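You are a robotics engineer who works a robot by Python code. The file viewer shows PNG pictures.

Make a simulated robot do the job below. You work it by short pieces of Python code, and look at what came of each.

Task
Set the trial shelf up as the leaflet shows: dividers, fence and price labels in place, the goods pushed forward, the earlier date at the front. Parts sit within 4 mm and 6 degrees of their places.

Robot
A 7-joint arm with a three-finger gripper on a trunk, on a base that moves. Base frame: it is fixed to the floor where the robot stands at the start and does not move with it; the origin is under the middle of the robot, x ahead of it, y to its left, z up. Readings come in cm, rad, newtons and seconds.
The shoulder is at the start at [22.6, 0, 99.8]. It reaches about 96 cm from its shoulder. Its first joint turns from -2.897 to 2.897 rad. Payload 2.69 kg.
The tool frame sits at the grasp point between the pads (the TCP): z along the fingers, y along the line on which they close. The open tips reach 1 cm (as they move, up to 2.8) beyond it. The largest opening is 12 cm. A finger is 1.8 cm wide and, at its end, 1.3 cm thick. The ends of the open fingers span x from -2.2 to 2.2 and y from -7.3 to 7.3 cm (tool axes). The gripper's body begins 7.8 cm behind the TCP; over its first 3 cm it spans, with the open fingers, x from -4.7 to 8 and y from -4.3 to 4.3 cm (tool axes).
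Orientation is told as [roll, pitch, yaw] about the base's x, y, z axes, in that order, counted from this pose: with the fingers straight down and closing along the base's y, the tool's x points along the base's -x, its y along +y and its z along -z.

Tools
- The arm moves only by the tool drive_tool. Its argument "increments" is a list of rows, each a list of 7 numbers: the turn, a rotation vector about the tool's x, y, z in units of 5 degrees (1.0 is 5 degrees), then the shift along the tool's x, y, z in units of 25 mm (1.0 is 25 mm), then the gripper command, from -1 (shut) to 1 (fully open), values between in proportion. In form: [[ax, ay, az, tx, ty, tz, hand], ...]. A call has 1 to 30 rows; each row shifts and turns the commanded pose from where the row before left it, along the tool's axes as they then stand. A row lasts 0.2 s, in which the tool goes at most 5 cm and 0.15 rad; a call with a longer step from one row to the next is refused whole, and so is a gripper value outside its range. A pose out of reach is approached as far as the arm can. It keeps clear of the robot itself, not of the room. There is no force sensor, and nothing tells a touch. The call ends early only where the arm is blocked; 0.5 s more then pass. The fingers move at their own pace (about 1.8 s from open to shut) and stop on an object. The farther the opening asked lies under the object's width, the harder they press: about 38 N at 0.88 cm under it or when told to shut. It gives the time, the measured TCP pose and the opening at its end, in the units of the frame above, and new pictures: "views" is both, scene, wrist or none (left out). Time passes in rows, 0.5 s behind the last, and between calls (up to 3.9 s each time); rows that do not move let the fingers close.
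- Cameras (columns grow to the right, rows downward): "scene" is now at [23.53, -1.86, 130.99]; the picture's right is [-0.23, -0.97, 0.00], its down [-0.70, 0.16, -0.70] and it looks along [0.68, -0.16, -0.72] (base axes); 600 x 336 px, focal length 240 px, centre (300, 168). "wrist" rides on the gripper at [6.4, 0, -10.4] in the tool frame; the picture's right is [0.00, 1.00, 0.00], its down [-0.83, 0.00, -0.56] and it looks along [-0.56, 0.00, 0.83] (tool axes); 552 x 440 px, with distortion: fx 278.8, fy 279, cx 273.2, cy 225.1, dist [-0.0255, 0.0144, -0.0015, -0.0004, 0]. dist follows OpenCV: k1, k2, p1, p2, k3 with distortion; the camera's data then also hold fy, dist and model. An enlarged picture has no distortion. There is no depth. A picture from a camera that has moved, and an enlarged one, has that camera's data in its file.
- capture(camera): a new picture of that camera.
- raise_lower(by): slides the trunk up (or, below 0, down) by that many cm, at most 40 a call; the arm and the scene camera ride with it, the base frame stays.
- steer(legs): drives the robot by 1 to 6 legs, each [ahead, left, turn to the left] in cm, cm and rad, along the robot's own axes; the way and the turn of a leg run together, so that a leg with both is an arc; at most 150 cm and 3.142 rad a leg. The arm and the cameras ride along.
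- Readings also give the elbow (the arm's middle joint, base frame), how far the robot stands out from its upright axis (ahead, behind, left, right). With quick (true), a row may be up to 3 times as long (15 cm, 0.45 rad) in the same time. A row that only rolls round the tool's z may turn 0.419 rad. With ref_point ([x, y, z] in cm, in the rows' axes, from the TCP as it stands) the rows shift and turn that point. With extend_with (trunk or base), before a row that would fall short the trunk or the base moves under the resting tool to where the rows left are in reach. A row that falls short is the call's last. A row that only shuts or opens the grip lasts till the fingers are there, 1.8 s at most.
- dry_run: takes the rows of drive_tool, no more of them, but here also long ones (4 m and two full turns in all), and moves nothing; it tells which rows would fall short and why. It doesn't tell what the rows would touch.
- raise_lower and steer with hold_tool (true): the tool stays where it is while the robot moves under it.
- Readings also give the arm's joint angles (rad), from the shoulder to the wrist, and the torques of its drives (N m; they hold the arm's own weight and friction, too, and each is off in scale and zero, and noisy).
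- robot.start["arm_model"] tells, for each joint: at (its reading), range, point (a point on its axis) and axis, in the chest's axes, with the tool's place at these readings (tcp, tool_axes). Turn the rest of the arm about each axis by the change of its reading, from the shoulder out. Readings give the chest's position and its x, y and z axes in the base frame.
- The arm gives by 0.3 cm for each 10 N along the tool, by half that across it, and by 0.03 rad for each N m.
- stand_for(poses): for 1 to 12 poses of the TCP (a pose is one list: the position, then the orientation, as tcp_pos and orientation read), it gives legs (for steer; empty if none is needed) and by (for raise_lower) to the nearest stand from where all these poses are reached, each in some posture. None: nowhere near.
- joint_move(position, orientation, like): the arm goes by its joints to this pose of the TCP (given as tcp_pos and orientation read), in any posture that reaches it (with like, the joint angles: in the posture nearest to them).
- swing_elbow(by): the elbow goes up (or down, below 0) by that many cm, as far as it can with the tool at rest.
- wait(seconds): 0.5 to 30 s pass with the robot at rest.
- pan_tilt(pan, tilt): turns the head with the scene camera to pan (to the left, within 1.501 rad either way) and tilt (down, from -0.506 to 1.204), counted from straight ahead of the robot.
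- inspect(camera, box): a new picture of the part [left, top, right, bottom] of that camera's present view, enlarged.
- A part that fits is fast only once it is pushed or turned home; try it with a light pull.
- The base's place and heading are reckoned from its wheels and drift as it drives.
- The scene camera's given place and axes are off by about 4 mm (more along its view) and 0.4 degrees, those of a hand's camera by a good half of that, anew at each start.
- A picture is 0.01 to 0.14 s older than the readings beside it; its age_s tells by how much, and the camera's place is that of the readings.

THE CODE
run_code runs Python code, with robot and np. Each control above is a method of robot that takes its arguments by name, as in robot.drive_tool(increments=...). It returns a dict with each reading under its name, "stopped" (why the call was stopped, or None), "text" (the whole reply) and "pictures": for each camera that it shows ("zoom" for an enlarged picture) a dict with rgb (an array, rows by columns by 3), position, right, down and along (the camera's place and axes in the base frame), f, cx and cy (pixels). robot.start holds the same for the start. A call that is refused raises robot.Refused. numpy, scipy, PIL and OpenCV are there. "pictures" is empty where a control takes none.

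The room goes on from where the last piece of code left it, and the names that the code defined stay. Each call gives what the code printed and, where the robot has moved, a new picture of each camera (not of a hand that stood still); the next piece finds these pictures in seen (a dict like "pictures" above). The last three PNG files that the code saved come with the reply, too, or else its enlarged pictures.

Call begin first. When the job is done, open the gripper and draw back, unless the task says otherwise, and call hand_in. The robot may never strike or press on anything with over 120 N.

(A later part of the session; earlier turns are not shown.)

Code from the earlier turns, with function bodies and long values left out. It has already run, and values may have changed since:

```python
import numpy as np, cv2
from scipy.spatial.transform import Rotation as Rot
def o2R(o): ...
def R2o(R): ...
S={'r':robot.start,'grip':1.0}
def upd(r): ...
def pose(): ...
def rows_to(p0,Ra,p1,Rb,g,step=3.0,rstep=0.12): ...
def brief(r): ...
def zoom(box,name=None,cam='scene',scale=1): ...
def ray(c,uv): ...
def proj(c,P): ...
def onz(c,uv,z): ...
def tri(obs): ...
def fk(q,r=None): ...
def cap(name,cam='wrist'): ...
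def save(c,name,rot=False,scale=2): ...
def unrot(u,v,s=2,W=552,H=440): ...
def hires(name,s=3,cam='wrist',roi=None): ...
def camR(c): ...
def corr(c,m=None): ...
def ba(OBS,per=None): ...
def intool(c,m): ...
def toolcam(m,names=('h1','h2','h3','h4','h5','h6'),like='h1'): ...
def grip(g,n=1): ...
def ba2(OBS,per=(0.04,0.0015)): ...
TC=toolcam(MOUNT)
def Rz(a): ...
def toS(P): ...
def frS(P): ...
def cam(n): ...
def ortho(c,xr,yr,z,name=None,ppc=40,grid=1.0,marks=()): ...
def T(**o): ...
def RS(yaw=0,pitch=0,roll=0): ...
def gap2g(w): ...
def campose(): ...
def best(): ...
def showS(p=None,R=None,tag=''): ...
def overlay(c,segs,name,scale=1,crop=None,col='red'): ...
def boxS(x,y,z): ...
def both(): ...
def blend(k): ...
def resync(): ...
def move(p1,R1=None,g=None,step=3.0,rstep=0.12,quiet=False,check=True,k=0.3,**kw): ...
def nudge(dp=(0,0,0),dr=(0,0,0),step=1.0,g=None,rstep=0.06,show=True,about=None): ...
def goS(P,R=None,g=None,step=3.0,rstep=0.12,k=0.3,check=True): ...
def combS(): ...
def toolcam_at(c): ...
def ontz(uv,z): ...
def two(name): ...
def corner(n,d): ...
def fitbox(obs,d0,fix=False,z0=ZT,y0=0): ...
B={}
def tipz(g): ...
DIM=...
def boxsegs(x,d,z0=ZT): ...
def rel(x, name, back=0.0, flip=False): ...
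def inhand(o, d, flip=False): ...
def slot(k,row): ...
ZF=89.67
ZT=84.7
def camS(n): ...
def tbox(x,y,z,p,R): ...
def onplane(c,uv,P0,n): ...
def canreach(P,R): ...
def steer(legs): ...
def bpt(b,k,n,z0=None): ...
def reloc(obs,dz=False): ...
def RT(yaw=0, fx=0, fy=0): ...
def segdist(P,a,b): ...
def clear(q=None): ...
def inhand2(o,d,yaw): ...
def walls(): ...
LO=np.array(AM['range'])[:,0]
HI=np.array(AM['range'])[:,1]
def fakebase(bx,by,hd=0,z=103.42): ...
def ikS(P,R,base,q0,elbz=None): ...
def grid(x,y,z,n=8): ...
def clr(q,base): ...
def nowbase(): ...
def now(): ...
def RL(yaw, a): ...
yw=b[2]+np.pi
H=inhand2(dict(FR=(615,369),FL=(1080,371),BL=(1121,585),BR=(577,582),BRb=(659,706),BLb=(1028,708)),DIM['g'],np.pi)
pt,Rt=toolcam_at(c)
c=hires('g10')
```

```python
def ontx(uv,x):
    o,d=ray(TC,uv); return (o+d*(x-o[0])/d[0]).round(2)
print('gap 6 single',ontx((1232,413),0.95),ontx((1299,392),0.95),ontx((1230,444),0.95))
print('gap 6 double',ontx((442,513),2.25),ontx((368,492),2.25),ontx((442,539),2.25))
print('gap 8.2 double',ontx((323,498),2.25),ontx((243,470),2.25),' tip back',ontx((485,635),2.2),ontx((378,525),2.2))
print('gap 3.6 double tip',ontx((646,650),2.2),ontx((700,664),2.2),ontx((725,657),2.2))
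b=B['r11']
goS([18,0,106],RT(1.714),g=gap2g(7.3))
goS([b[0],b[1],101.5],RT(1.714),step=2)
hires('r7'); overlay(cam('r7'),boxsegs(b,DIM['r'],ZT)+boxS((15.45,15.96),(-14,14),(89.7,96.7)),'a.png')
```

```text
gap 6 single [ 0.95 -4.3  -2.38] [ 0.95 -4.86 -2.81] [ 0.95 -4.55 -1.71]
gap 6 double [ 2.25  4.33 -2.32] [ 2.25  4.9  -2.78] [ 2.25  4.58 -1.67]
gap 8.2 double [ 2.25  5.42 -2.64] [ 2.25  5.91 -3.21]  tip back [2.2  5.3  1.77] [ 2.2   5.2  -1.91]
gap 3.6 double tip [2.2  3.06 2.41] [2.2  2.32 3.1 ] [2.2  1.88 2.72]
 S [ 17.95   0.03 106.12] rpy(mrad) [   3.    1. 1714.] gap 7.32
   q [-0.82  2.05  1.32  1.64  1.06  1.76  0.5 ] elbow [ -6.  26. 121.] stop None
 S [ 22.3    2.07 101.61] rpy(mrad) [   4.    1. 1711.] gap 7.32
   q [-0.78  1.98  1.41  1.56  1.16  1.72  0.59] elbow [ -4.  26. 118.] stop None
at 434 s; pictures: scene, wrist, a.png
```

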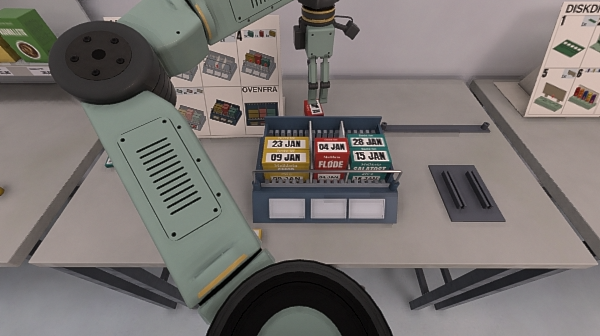

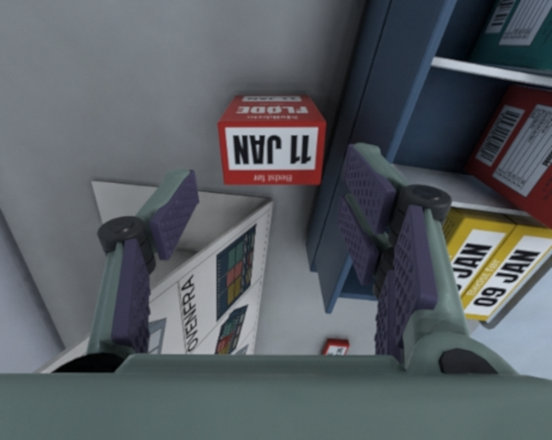

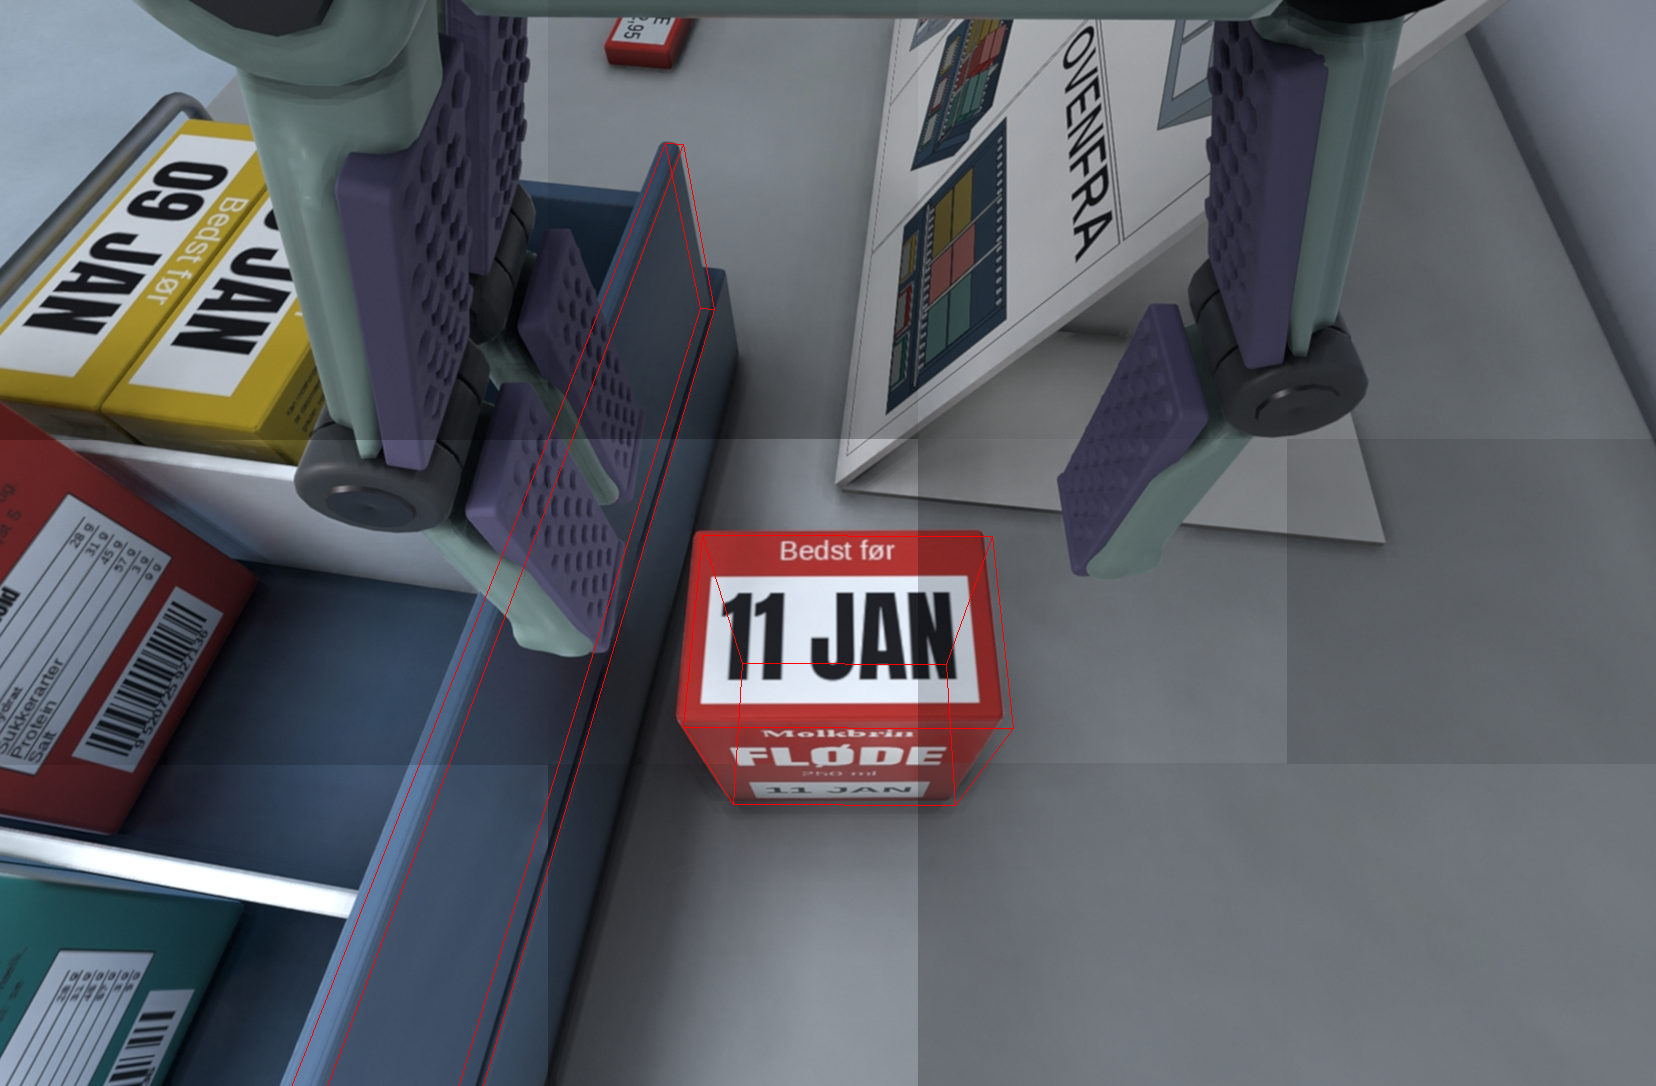

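```python
x=fitbox({'r7':dict(FL=(676,720),FR=(1003,720),BR=(983,531),BL=(695,530),FLb=(733,801),FRb=(950,800))},DIM['r'],z0=ZT,fix=True)
dxy,dyaw,zt=rel(x,'r7',0.4); print(dxy,dyaw,zt)
nudge((dxy[0],dxy[1],0),(0,0,dyaw))
nudge((0,0,95.6-zt),step=0.8)
grip(gap2g(6.55-0.8)); grip(S['grip']); showS()
nudge((0,0,3),step=0.5)
save(hires('r8'),'a.png',scale=1)
```

```text
fit [22.075  2.075  1.72 ] rms 1.5
[-0.161  0.377] 0.008909191433993602 101.62411542154146
 S [ 22.04   2.3  101.66] rpy(mrad) [   3.    1. 1725.] gap 7.32
     cmd [ 22.12   2.37 101.53] tq [0.85, 26.68, -8.61, -3.82, -0.16, 0.09, 0.1]
 S [22.01  2.39 95.62] rpy(mrad) [   5.    1. 1725.] gap 7.32
     cmd [22.12  2.37 95.51] tq [0.06, 25.67, -8.6, -3.16, -0.07, -0.08, -0.03]
t 437.4 tcp [83.37, -20.4, 95.56] o [0.004, 0.001, 1.645] gap 6.59 stop None elbow [59.65, 6.92, 115.59] q [-0.812, 1.906, 1.478, 1.656, 1.225, 1.63, 0.548]
t 437.7 tcp [83.37, -20.4, 95.56] o [0.004, 0.001, 1.645] gap 6.59 stop None elbow [59.65, 6.92, 115.59] q [-0.812, 1.906, 1.478, 1.656, 1.225, 1.63, 0.548]
 S [22.01  2.39 95.62] rpy(mrad) [   4.    1. 1725.] gap 6.59
 S [22.04  2.32 98.59] rpy(mrad) [   4.    1. 1724.] gap 6.59
     cmd [22.12  2.37 98.51] tq [0.08, 28.01, -10.02, -3.87, -0.15, 0.08, 0.07]
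at 439 s; pictures: scene, wrist, a.png
```

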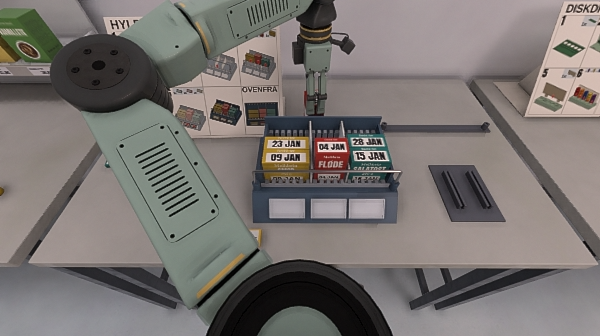

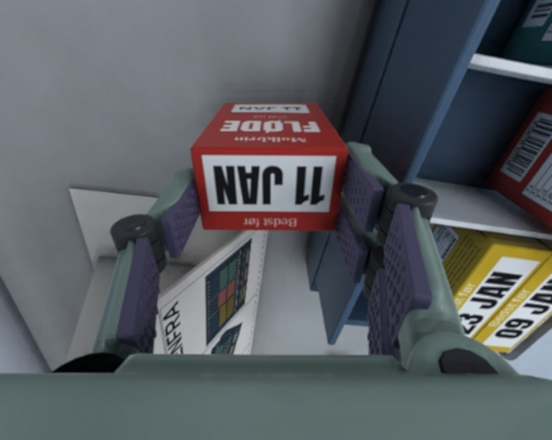

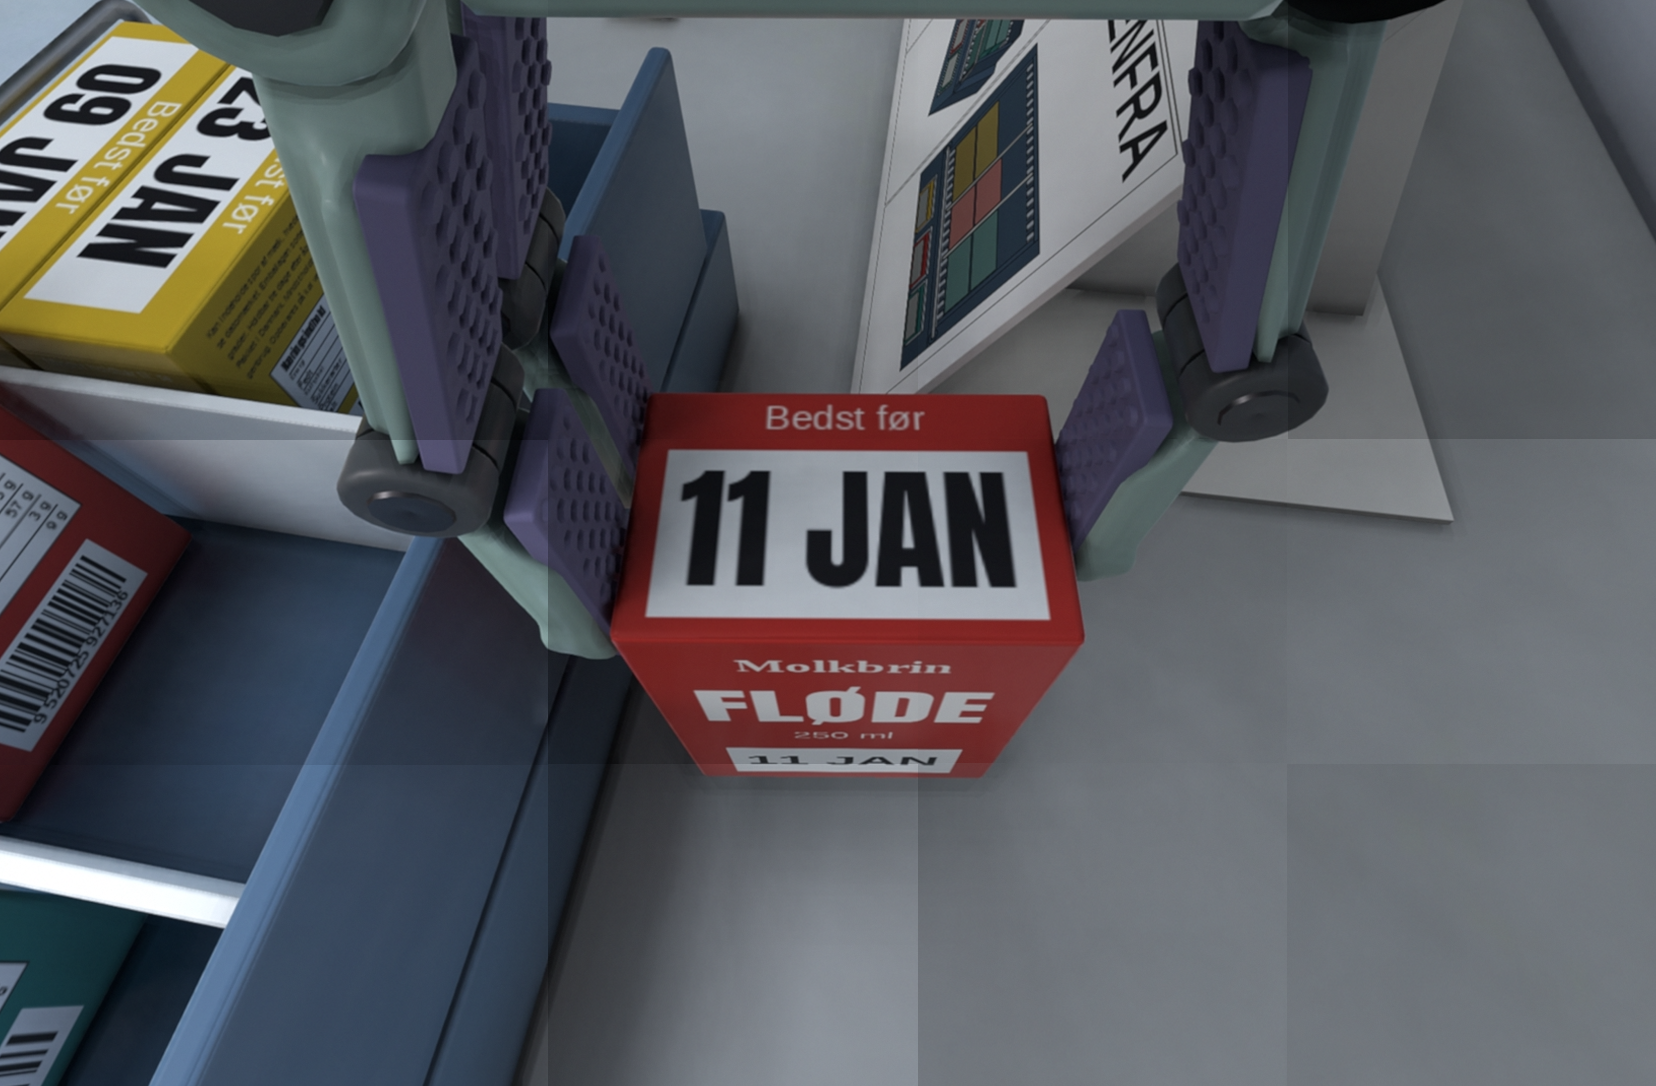

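```python
H=inhand2(dict(FL=(610,639),FR=(1085,642),BR=(1046,396),BL=(650,393),FLb=(706,774),FRb=(982,777)),DIM['r'],0)
goS([22.1,2.3,109.5],RT(1.72),step=2)
goS([21,-0.75,109.5],RT(0),step=2,rstep=0.09)
goS([9.2,-0.75,109.5],RT(0),step=1.5)
goS([9.1,-0.75,107.6],RT(0),step=1)
hires('r9'); c=cam('r9'); overlay(c,combS()+walls()+boxsegs(slot('r',0),DIM['r'],ZF)[:1],'a.png'); pt,Rt=toolcam_at(c); showS(pt,Rt); print('box bottom',toS(pt+Rt@H[0]))
```

```text
in hand bottom [ 0.35 -0.06 10.97] top [ 0.33 -0.    1.22] rot mrad [7. 2. 2.] rms 0.8
 S [ 22.16   2.19 109.68] rpy(mrad) [   3.    0. 1723.] gap 6.59
   q [-0.75  2.07  1.34  1.41  1.09  1.85  0.63] elbow [ -5.  24. 122.] stop None
 S [ 21.    -0.73 109.55] rpy(mrad) [ 4. -4.  5.] gap 6.59
   q [-0.67  1.96  1.21  1.45  1.21  1.96  2.22] elbow [ -1.  23. 119.] stop None
 S [  9.1   -0.79 109.56] rpy(mrad) [ 5.  0. -2.] gap 6.59
   q [-0.88  1.96  1.04  1.85  1.02  1.93  1.96] elbow [ -6.  29. 119.] stop None
 S [  8.91  -0.81 107.66] rpy(mrad) [-4.  1. -2.] gap 6.59
   q [-0.89  1.92  1.05  1.9   1.04  1.9   1.95] elbow [ -6.  29. 118.] stop None
 S [  8.85  -0.8  107.71] rpy(mrad) [-4. -0. -3.] gap 6.59
box bottom [ 8.508 -0.901 96.743]
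at 448 s; pictures: scene, wrist, a.png
```

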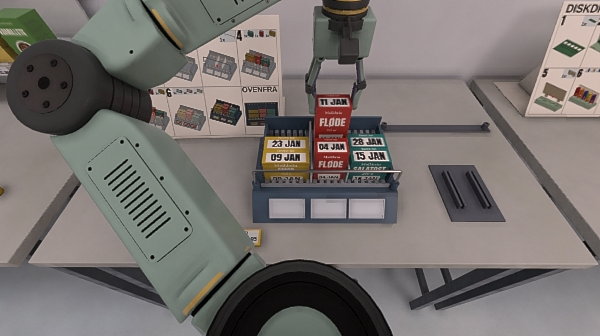

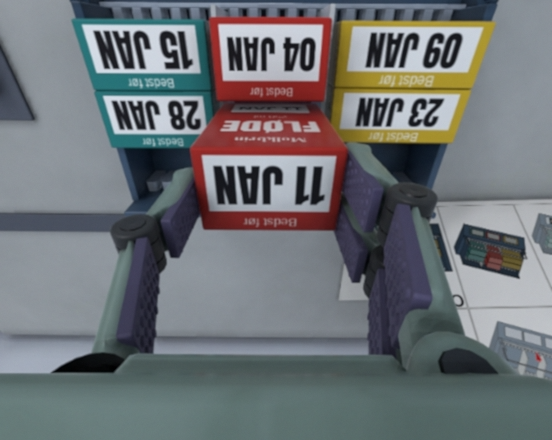

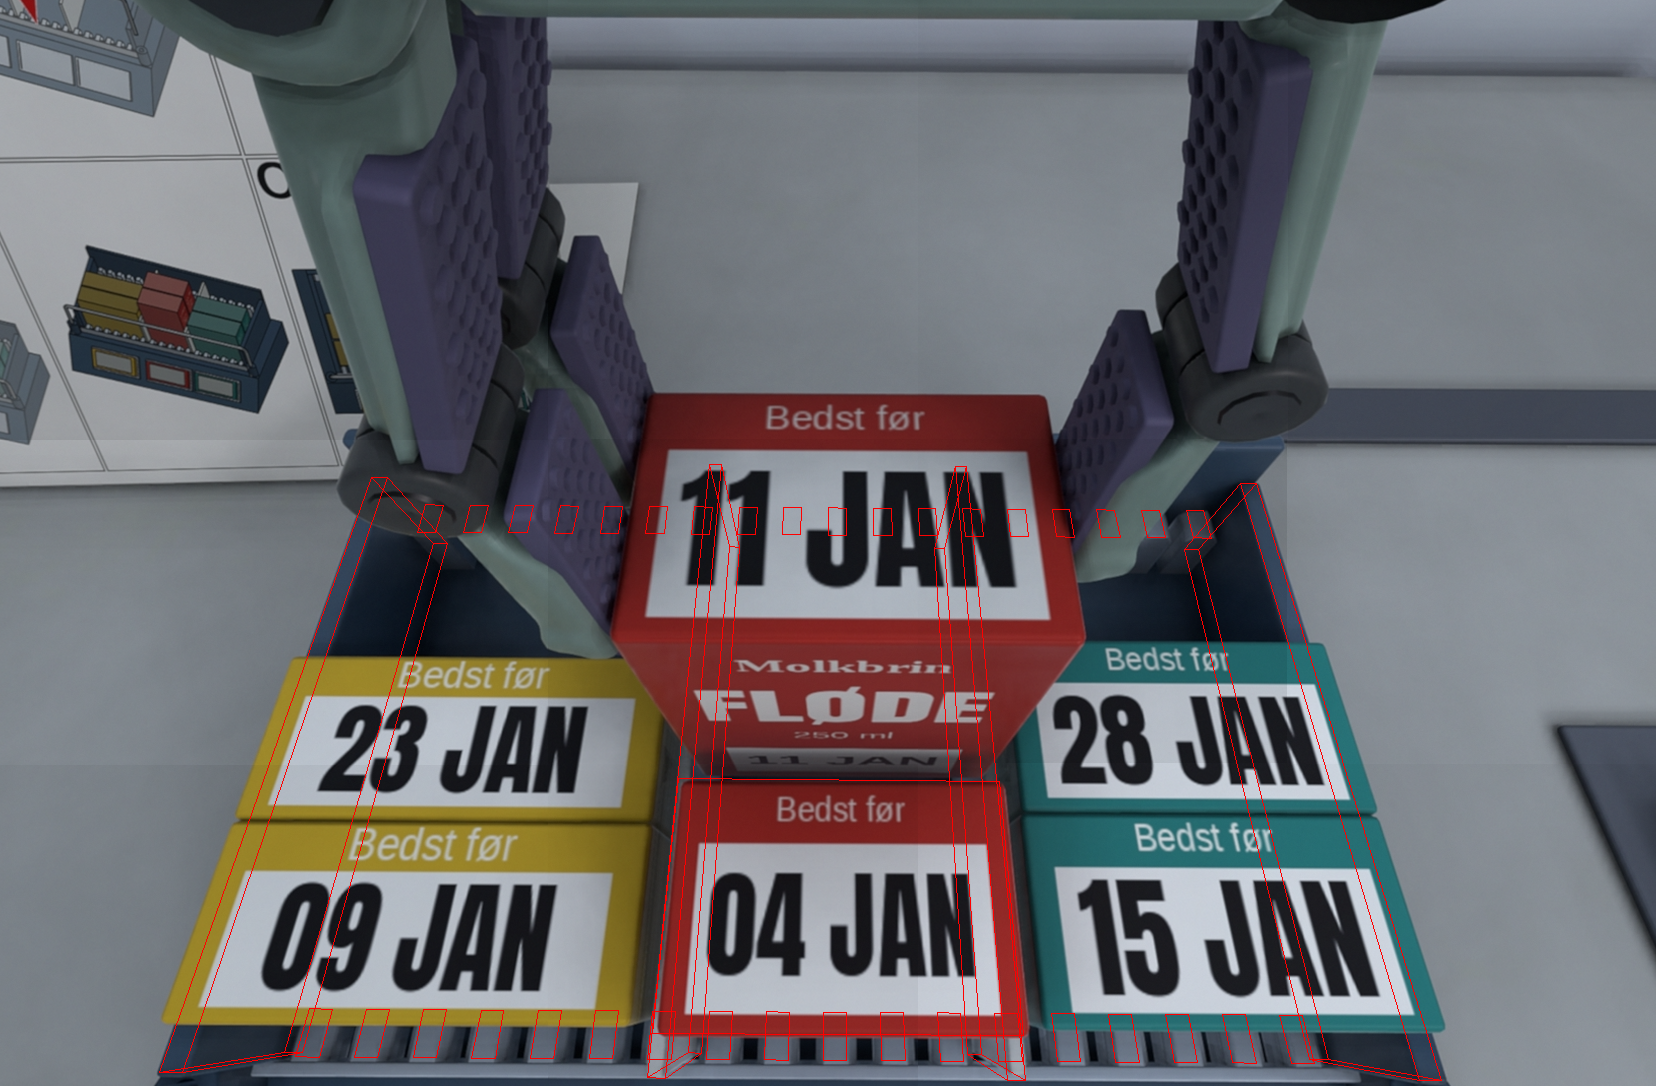

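```python
showS()
```

```text
S [  8.91  -0.81 107.66] rpy(mrad) [-4.  1. -2.] gap 6.59
at 448 s; pictures: none, as the robot has not moved
```

```python
r=nudge((0,0.13,0))
r=nudge((0,0,-1.3),step=0.5)
c=hires('r11a',cam='scene',roi=[150,60,450,260]); save(c,'a.png',scale=1)
```

```text
S [  8.96  -0.53 107.57] rpy(mrad) [-6.  1. -3.] gap 6.59
     cmd [  9.04  -0.64 107.62] tq [-0.11, 21.67, -8.26, -4.04, -0.07, 0.01, -0.03]
 S [  9.04  -0.68 106.32] rpy(mrad) [-6.  2. -3.] gap 6.59
     cmd [  9.04  -0.64 106.32] tq [0.12, 21.98, -8.81, -3.8, -0.05, 0.06, -0.06]
at 450 s; pictures: scene, wrist, a.png
```

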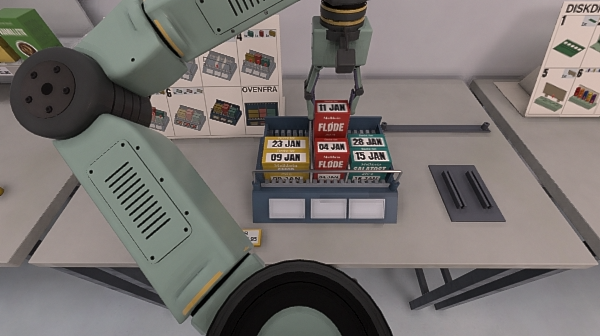

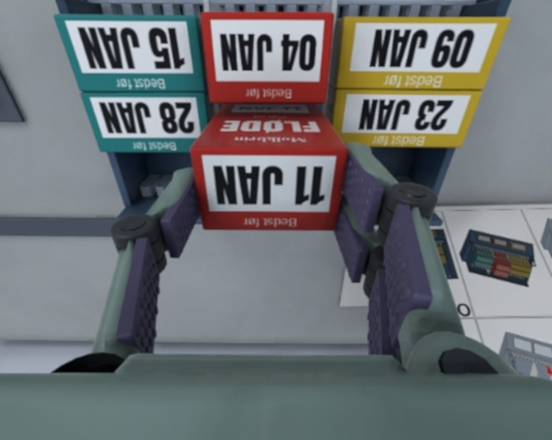

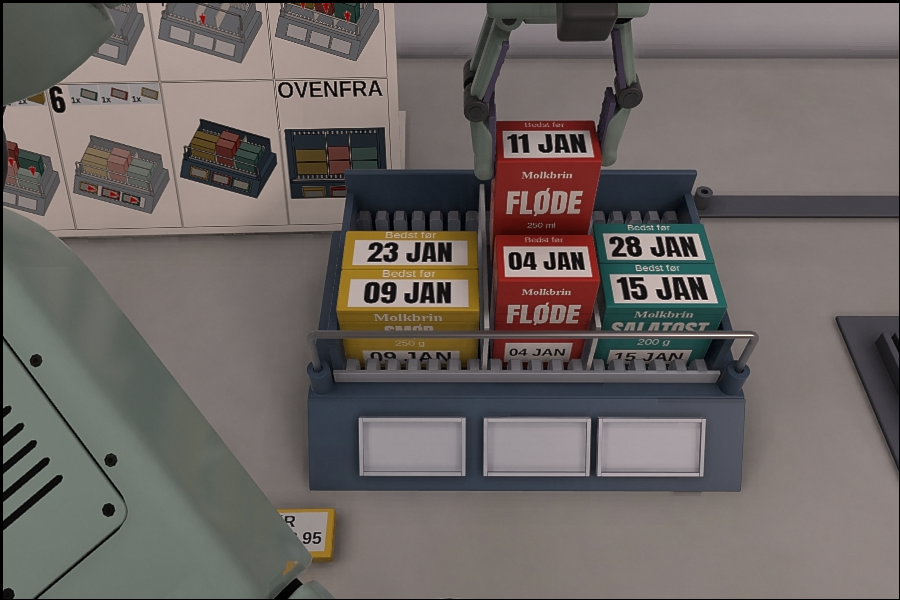

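```python
r=nudge((0,0,-2.0),step=0.6)
r=nudge((0,0,-2.0),step=0.6)
r=nudge((0,0,-1.2),step=0.5)
print(DIM)
```

```text
S [  8.96  -0.56 104.38] rpy(mrad) [-3.  1. -4.] gap 6.59
     cmd [  9.04  -0.64 104.32] tq [-0.42, 21.33, -9.18, -4.49, -0.19, -0.03, 0.06]
 S [  9.04  -0.55 102.27] rpy(mrad) [-5.  2. -3.] gap 6.59
     cmd [  9.04  -0.64 102.32] tq [0.1, 21.43, -8.76, -4.17, -0.17, 0.04, 0.01]
 S [  8.91  -0.51 100.93] rpy(mrad) [-5.  2. -4.] gap 6.59
     cmd [  9.04  -0.64 101.12] tq [-0.11, 21.64, -8.97, -4.2, -0.16, -0.01, 0.0]
{'y': array([3.78, 9.8 , 6.75]), 'g': array([4.  , 8.2 , 7.25]), 'r': array([4.2 , 6.6 , 9.75]), 'l': array([3.5 , 6.9 , 1.02])}
at 453 s; pictures: scene, wrist
```

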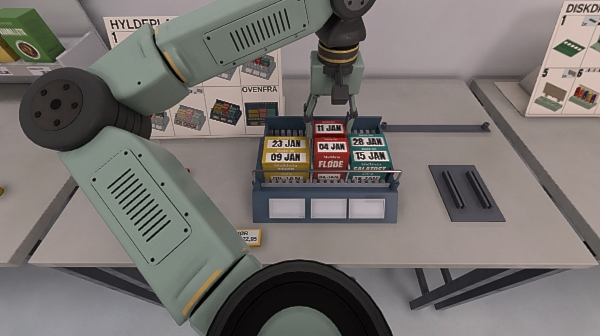

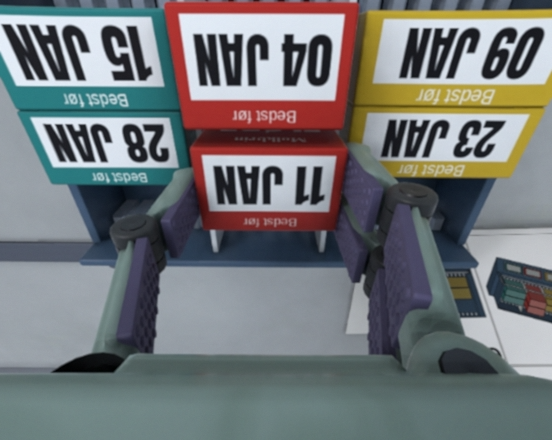

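```python
r=nudge((-0.35,0,-0.1),step=0.2)
r=nudge((-0.2,0,0),step=0.2)
c=hires('r11b',roi=[130,20,410,260]); save(c,'a.png',scale=1)
```

```text
S [  8.65  -0.63 101.01] rpy(mrad) [-5.  1. -4.] gap 6.59
     cmd [  8.69  -0.64 101.02] tq [-0.34, 20.97, -8.83, -3.92, -0.21, 0.07, -0.03]
 S [  8.55  -0.53 101.  ] rpy(mrad) [-6.  1. -4.] gap 6.59
     cmd [  8.49  -0.64 101.02] tq [-0.12, 21.77, -8.85, -3.71, -0.22, -0.04, -0.05]
at 454 s; pictures: scene, wrist, a.png
```

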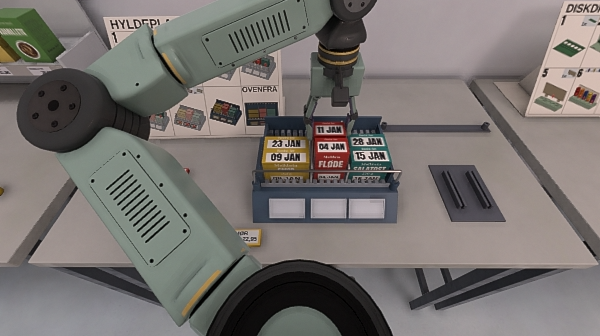

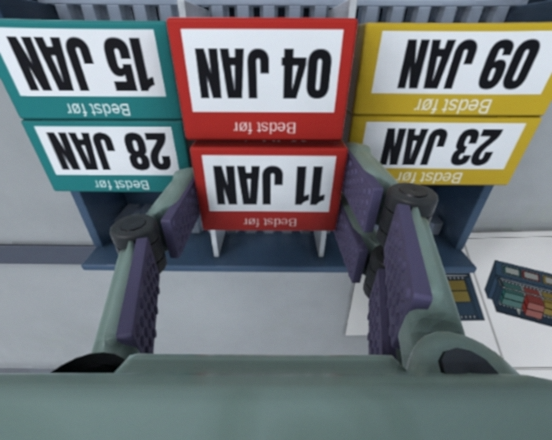

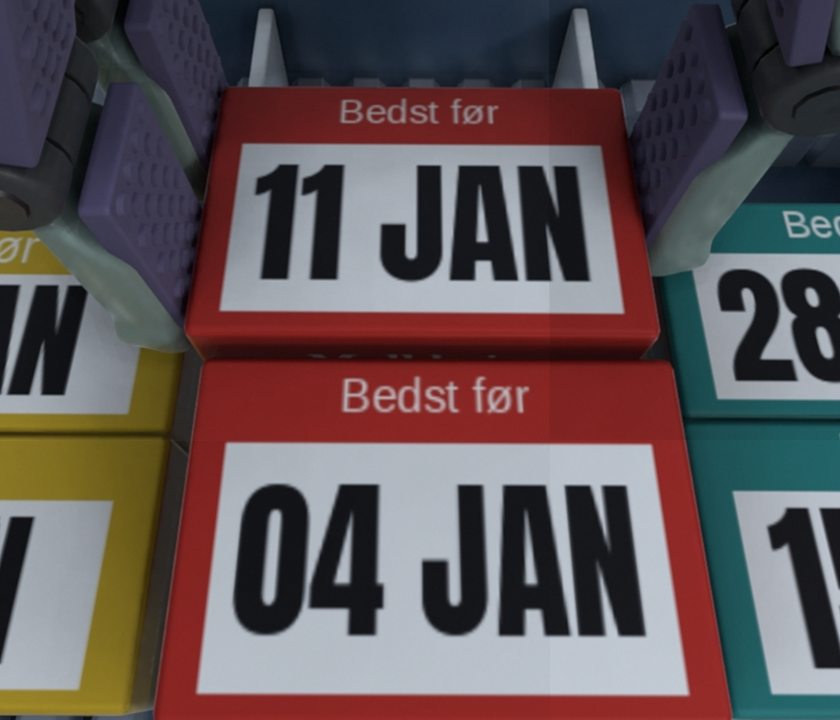

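```python
r=nudge((-0.15,0,-0.1),step=0.2)
r=nudge((-0.1,0,0),step=0.2)
c=hires('r11c',roi=[130,20,410,260]); save(c,'a.png',scale=1)
```

```text
S [  8.4   -0.63 100.84] rpy(mrad) [-6.  1. -3.] gap 6.59
     cmd [  8.34  -0.64 100.92] tq [-0.78, 21.17, -9.08, -3.22, -0.11, -0.1, -0.05]
 S [  8.35  -0.57 100.9 ] rpy(mrad) [-5. -1.  0.] gap 6.59
     cmd [  8.24  -0.64 100.92] tq [0.51, 21.98, -8.68, -3.42, -0.68, 0.14, 0.14]
at 455 s; pictures: scene, wrist, a.png
```

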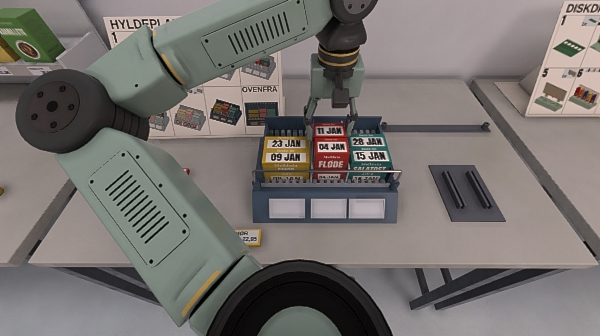

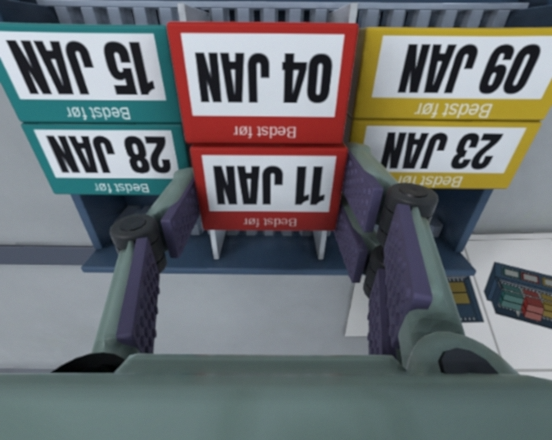

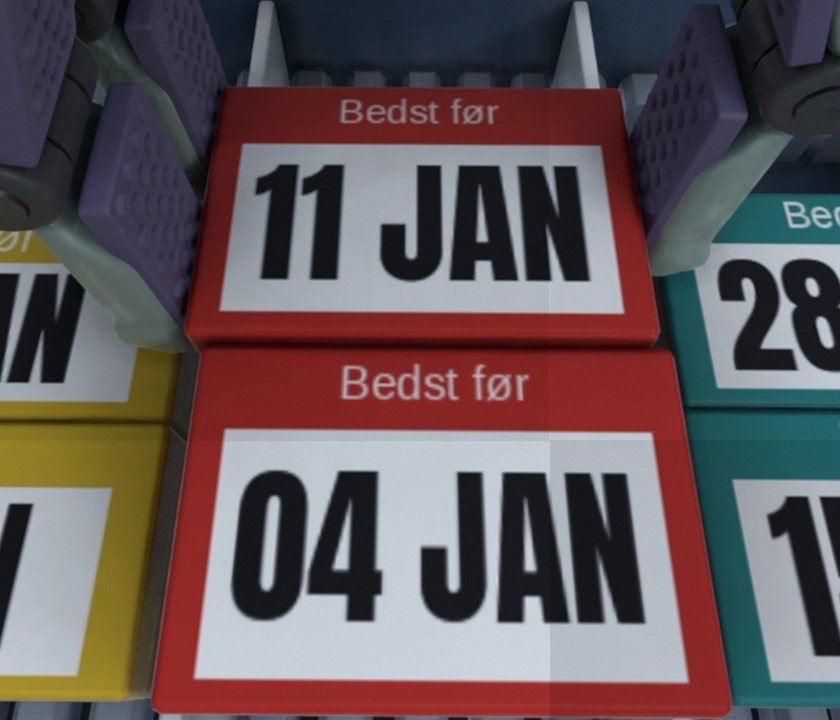

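```python
r=nudge((0.05,0,-0.15),step=0.15)
r=nudge((0,0,-0.12),step=0.15)
c=hires('r11d',roi=[130,20,410,260]); save(c,'a.png',scale=1)
```

```text
S [  8.42  -0.59 100.77] rpy(mrad) [-5.  1. -2.] gap 6.59
     cmd [  8.29  -0.64 100.77] tq [1.1, 20.38, -8.68, -3.71, -0.6, 0.23, 0.13]
 S [  8.33  -0.56 100.68] rpy(mrad) [-5. -3. -0.] gap 6.59
     cmd [  8.29  -0.64 100.65] tq [0.16, 20.23, -8.15, -3.16, -0.85, 0.28, 0.17]
at 456 s; pictures: scene, wrist, a.png
```

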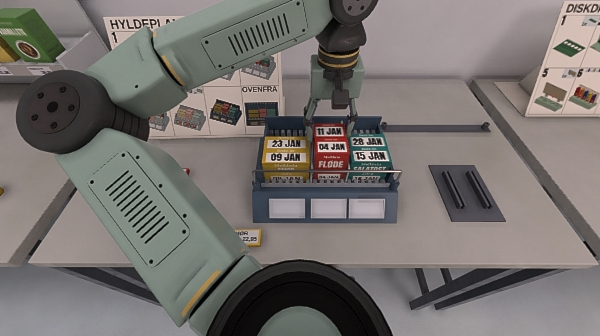

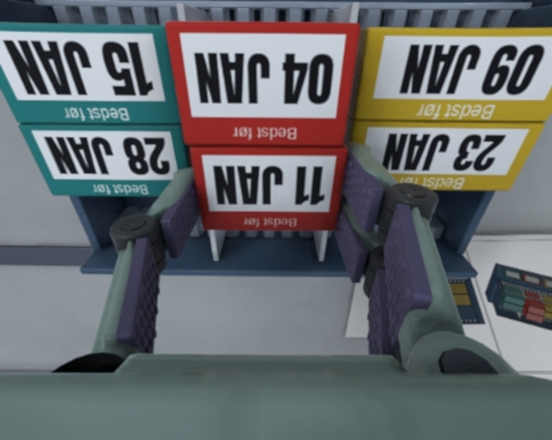

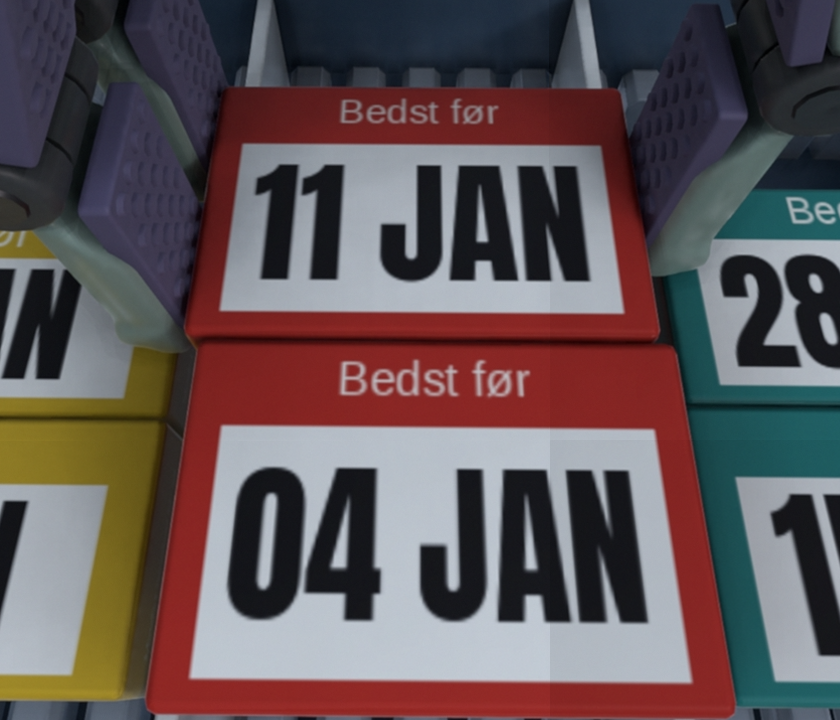

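```python
r=nudge((0.05,0,0),step=0.15)
grip(gap2g(7.5))
r=nudge((0,0,4.5),step=1.0)
r=nudge((0,0,3),step=1.5)
c=hires('r11e'); save(c,'a.png',scale=0.7)
```

```text
S [  8.42  -0.54 100.71] rpy(mrad) [-5.  1. -2.] gap 6.59
     cmd [  8.34  -0.64 100.65] tq [1.29, 20.78, -8.43, -3.7, -0.56, 0.28, 0.1]
t 457.1 tcp [69.57, -22.3, 100.72] o [-0.005, 0.001, -0.082] gap 7.43 stop None elbow [57.28, 10.33, 114.27] q [-0.93, 1.834, 1.148, 2.049, 1.127, 1.799, 1.916]
 S [  8.29  -0.67 105.26] rpy(mrad) [-6. -0. -2.] gap 7.43
     cmd [  8.34  -0.64 105.15] tq [0.67, 20.92, -7.4, -4.45, -0.11, 0.02, -0.02]
 S [  8.26  -0.59 108.17] rpy(mrad) [-7. -0. -2.] gap 7.43
     cmd [  8.34  -0.64 108.15] tq [0.12, 21.14, -7.54, -4.19, -0.15, 0.08, 0.02]
at 459 s; pictures: scene, wrist, a.png
```

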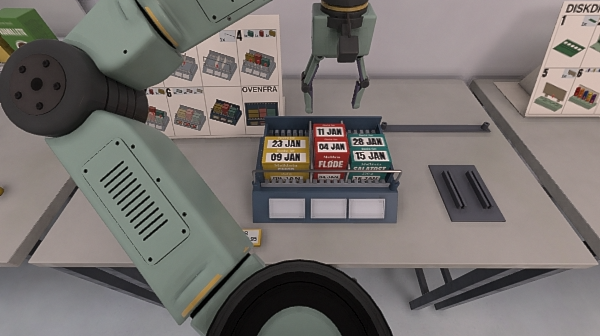

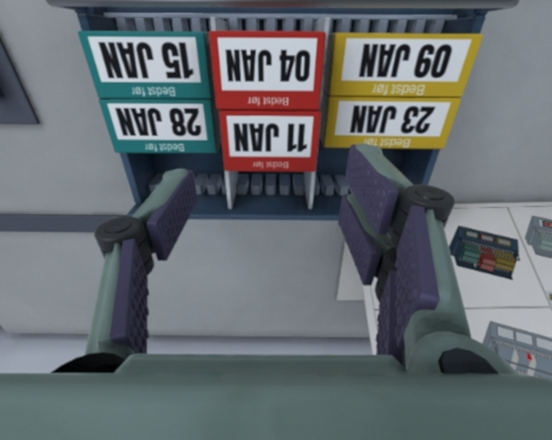

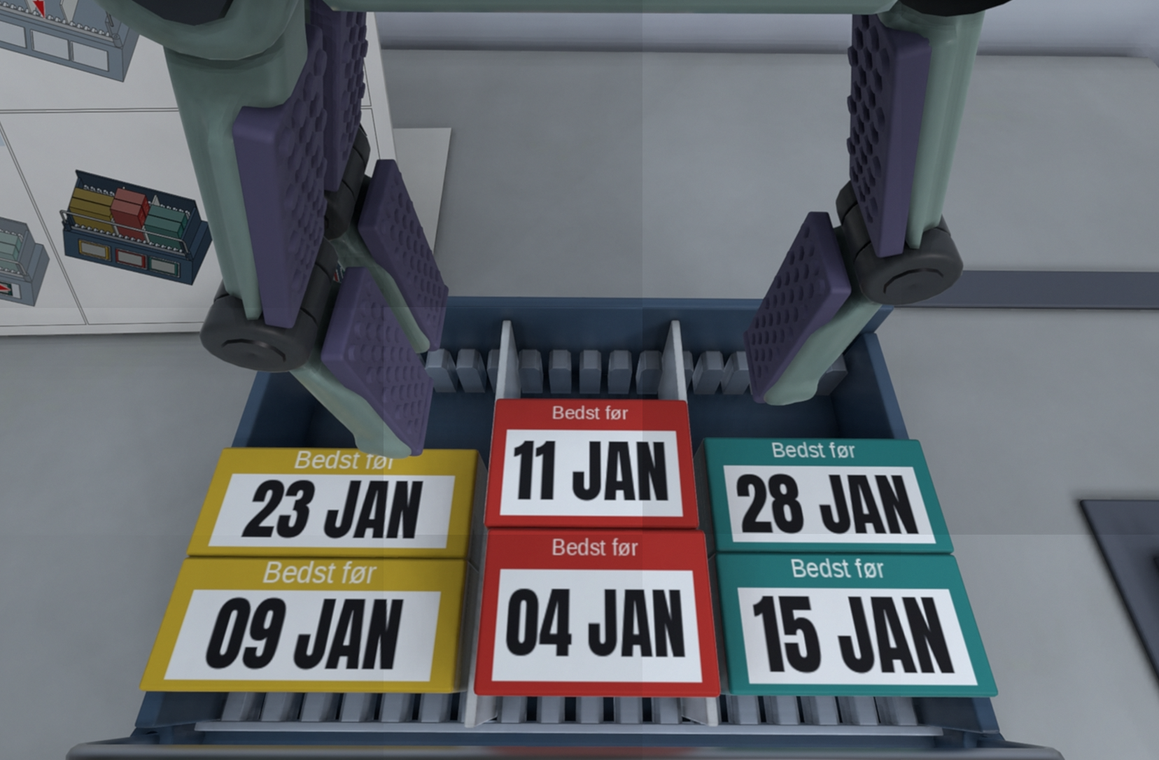

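```python
nS=np.array([-1,0,1])/2**.5; uS=np.array([1,0,1])/2**.5
HC={'y':np.array([-3.89,8.25,87.67]),'r':np.array([-3.89,-0.78,87.67]),'g':np.array([-3.89,-9.05,87.67])}
def RTs(yaw,fx=0,fy=0): return Rot.from_rotvec([fy,-fx,0]).as_matrix()@o2R([0,0,yaw])
q0=np.array(S['r']['joint angles']);print(q0)
tg=[('pick y',[-9.66,17.13,88.1],RTs(np.pi/2)),('pick r',[7,37,88.1],RTs(np.pi/2)),('pick g',[11.9,52.9,88.1],RTs(np.pi/2+0.195))]
for k in 'yrg':
    tg+=[('ins '+k,HC[k]+nS*2.9,RTs(np.pi/2,np.pi/4)),('pre '+k,HC[k]+nS*9,RTs(np.pi/2,np.pi/4))]
for bx,by in [(-69.6,22),(-75,20),(-78,15),(-72,28)]:
    print('base',bx,by)
    for n,P,R in tg:
        q,e=ikS(np.array(P),R,fakebase(bx,by),q0)
        t,_,J=fk(q,fakebase(bx,by))
        print('  ',n,round(e,2),q.round(2),'margin',np.minimum(q-LO,HI-q).min().round(2),'elbow',J[3].round(0),'wrist',J[5].round(0))
```

```text
[-0.901  1.929  1.035  1.908  1.021  1.908  1.941]
base -69.6 22
   pick y 0.0 [-1.02  1.88  1.48  2.21  1.27  1.46  0.38] margin 0.29 elbow [-26.  49. 115.] wrist [-10.  17. 112.]
   pick r 0.0 [-1.05  1.71  1.51  1.54  1.43  1.64  1.07] margin 0.37 elbow [-26.  51. 109.] wrist [  7.  37. 112.]
   pick g 0.0 [-0.97  1.69  1.53  0.97  1.5   1.67  1.37] margin 0.34 elbow [-24.  49. 108.] wrist [ 12.  53. 112.]
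   ins y 0.0 [-0.71  1.28  1.36  2.54  2.42  1.98  0.11] margin 0.03 elbow [-18.  42.  94.] wrist [-23.   8. 106.]
   pre y 1.2 [-0.65  1.52  1.24  2.57  2.08  2.01 -0.12] margin 0.0 elbow [-16.  41. 103.] wrist [-26.   7. 112.]
   ins r 0.0 [-0.41  1.39  1.4   2.37  2.39  2.01 -0.09] margin 0.0 elbow [-13.  33.  98.] wrist [-23.  -1. 106.]
   pre r 0.0 [-0.38  1.62  1.34  2.44  2.11  2.01 -0.3 ] margin 0.0 elbow [-12.  32. 106.] wrist [-27.  -1. 111.]
   ins g 0.0 [-0.17  1.45  1.42  2.18  2.38  2.01 -0.17] margin 0.0 elbow [-11.  25. 100.] wrist [-23.  -9. 106.]
   pre g 0.0 [-0.13  1.66  1.4   2.24  2.12  2.01 -0.36] margin 0.0 elbow [-11.  23. 107.] wrist [-27.  -9. 111.]
base -75 20
   pick y 0.0 [-0.98  1.82  1.5   2.04  1.32  1.52  0.51] margin 0.34 elbow [-30.  47. 113.] wrist [-10.  17. 112.]
   pick r 0.0 [-0.91  1.7   1.52  1.26  1.46  1.66  1.22] margin 0.35 elbow [-28.  46. 108.] wrist [  7.  37. 112.]
   pick g 0.23 [-0.57  1.68  1.5   0.2   1.62  1.68  1.75] margin 0.16 elbow [-20.  36. 108.] wrist [ 12.  53. 112.]
   ins y 0.0 [-0.78  1.27  1.35  2.41  2.44  1.85  0.26] margin 0.15 elbow [-25.  42.  93.] wrist [-23.   8. 106.]
   pre y 0.0 [-0.75  1.38  1.23  2.51  2.25  1.94  0.13] margin 0.05 elbow [-24.  42.  98.] wrist [-27.   8. 111.]
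   ins r 0.0 [-0.5   1.35  1.38  2.28  2.44  1.9   0.08] margin 0.1 elbow [-20.  34.  96.] wrist [-23.  -1. 106.]
   pre r 0.0 [-0.46  1.47  1.29  2.37  2.26  2.   -0.04] margin 0.01 elbow [-19.  33. 101.] wrist [-27.  -1. 111.]
   ins g 0.0 [-0.26  1.42  1.4   2.11  2.43  1.91 -0.02] margin 0.1 elbow [-17.  26.  99.] wrist [-23.  -9. 106.]
   pre g 0.0 [-0.23  1.53  1.34  2.19  2.27  2.   -0.13] margin 0.01 elbow [-17.  25. 103.] wrist [-27.  -9. 111.]
base -78 15
   pick y 0.0 [-1.04  1.78  1.5   1.94  1.35  1.56  0.66] margin 0.38 elbow [-34.  43. 111.] wrist [-10.  17. 112.]
   pick r 0.0 [-0.84  1.69  1.53  0.99  1.49  1.67  1.41] margin 0.34 elbow [-29.  39. 108.] wrist [  7.  37. 112.]
   pick g 3.46 [-0.61  1.66  1.38  0.2   1.76  1.56  1.79] margin 0.16 elbow [-24.  33. 107.] wrist [  7.  50. 111.]
   ins y 0.0 [-0.92  1.23  1.32  2.37  2.43  1.74  0.42] margin 0.2 elbow [-32.  40.  92.] wrist [-23.   8. 106.]
   pre y 0.0 [-0.92  1.33  1.21  2.48  2.27  1.84  0.32] margin 0.09 elbow [-31.  41.  96.] wrist [-27.   8. 111.]
   ins r 0.0 [-0.65  1.31  1.36  2.28  2.45  1.81  0.22] margin 0.19 elbow [-25.  33.  95.] wrist [-23.  -1. 106.]
   pre r 0.0 [-0.63  1.42  1.27  2.38  2.29  1.91  0.11] margin 0.09 elbow [-25.  33.  99.] wrist [-27.  -1. 111.]
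   ins g 0.0 [-0.41  1.38  1.38  2.14  2.45  1.84  0.09] margin 0.16 elbow [-21.  26.  97.] wrist [-23.  -9. 106.]
   pre g 0.0 [-0.39  1.49  1.32  2.23  2.29  1.94 -0.01] margin 0.07 elbow [-21.  25. 101.] wrist [-27.  -9. 111.]
base -72 28
   pick y 0.0 [-0.81  1.88  1.51  2.1   1.28  1.47  0.29] margin 0.29 elbow [-23.  51. 114.] wrist [-10.  17. 112.]
   pick r 0.0 [-0.91  1.72  1.52  1.49  1.43  1.64  0.98] margin 0.37 elbow [-25.  54. 109.] wrist [  7.  37. 112.]
   pick g 0.0 [-0.89  1.69  1.53  0.99  1.49  1.67  1.26] margin 0.34 elbow [-24.  53. 108.] wrist [ 12.  53. 112.]
   ins y 0.0 [-0.52  1.33  1.38  2.38  2.43  1.97  0.04] margin 0.04 elbow [-17.  42.  96.] wrist [-23.   8. 106.]
   pre y 0.0 [-0.49  1.52  1.3   2.46  2.18  2.01 -0.15] margin 0.0 elbow [-16.  42. 103.] wrist [-27.   8. 111.]
   ins r 0.0 [-0.25  1.41  1.4   2.18  2.42  1.98 -0.08] margin 0.03 elbow [-14.  33.  98.] wrist [-23.  -1. 106.]
   pre r 0.0 [-0.22  1.6   1.37  2.26  2.18  2.01 -0.25] margin 0.0 elbow [-14.  32. 105.] wrist [-27.  -1. 111.]
   ins g 0.0 [-0.03  1.48  1.43  1.96  2.4   1.94 -0.14] margin 0.07 elbow [-13.  25. 101.] wrist [-23.  -9. 106.]
   pre g 0.0 [ 0.01  1.61  1.4   2.03  2.22  2.01 -0.25] margin 0.0 elbow [-13.  24. 105.] wrist [-27.  -9. 111.]
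at 459 s; pictures: none, as the robot has not moved
```

```python
print(canreach([11.9,52.9,100],RT(np.pi/2+0.195)))
r=goS([6,20,108],RT(0.6))
r=goS([10,45,104],RT(np.pi/2+0.195),g=gap2g(5.5))
r=goS([11.9,52.9,97],RT(np.pi/2+0.195))
c=hires('lg1'); save(c,'a.png',scale=0.7)
```

```text
('every row is in reach', 14)
 S [  5.89  20.09 107.99] rpy(mrad) [  2.   1. 601.] gap 7.43
   q [-1.46  1.94  1.05  1.91  1.02  1.9   1.9 ] elbow [-23.  38. 118.] stop None
 S [ 10.04  44.95 104.06] rpy(mrad) [   0.    5. 1771.] gap 5.45
   q [-1.51  1.95  1.39  1.34  1.23  1.82  1.47] elbow [-24.  39. 117.] stop None
 S [11.82 52.87 97.05] rpy(mrad) [   0.   -1. 1768.] gap 5.45
   q [-1.42  1.84  1.5   1.1   1.36  1.75  1.67] elbow [-21.  39. 113.] stop None
at 465 s; pictures: scene, wrist, a.png
```

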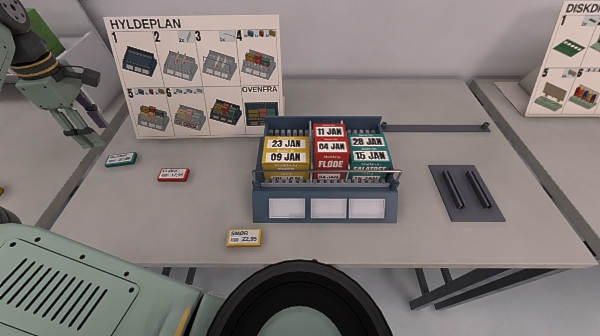

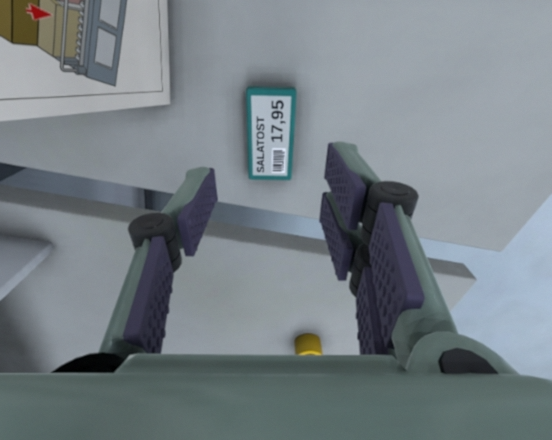

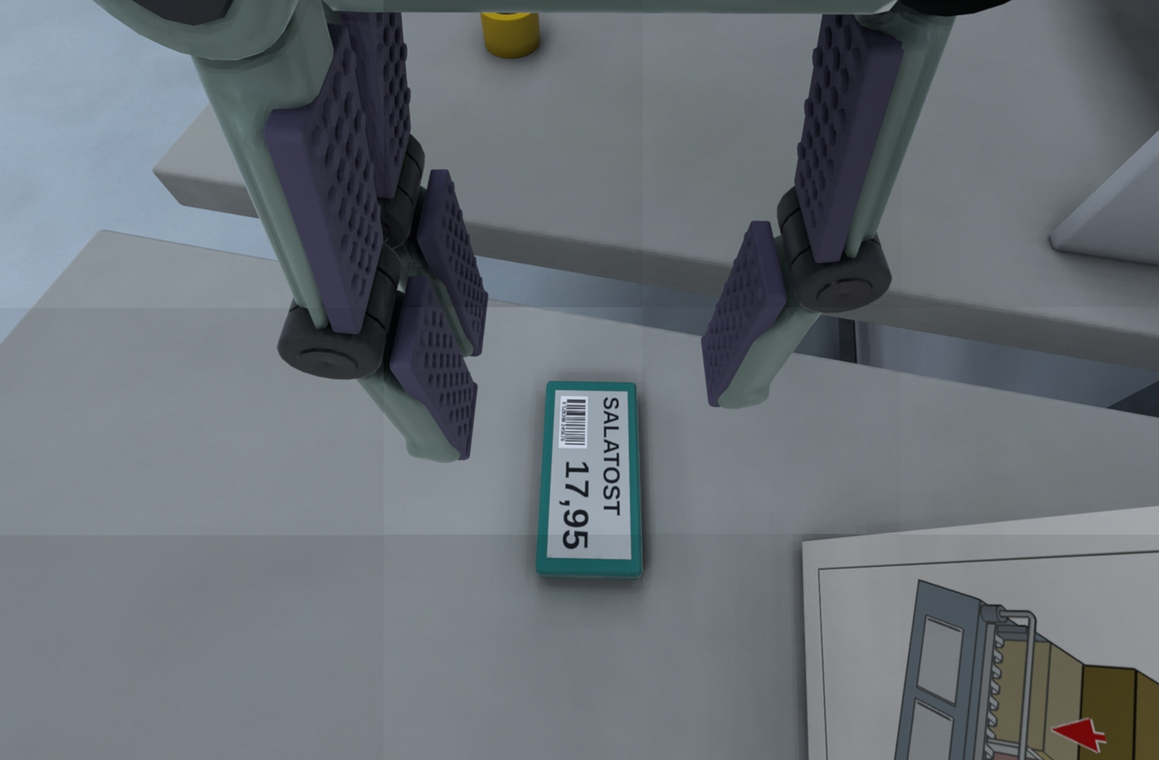

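```python
z=zoom([120,82,210,140],'a.png',scale=1.8)
z=zoom([200,82,290,140],'b.png',scale=1.8)
z=zoom([250,185,400,235],'c.png',scale=2)
```

```text
at 465 s; pictures: a.png, b.png, c.png
```

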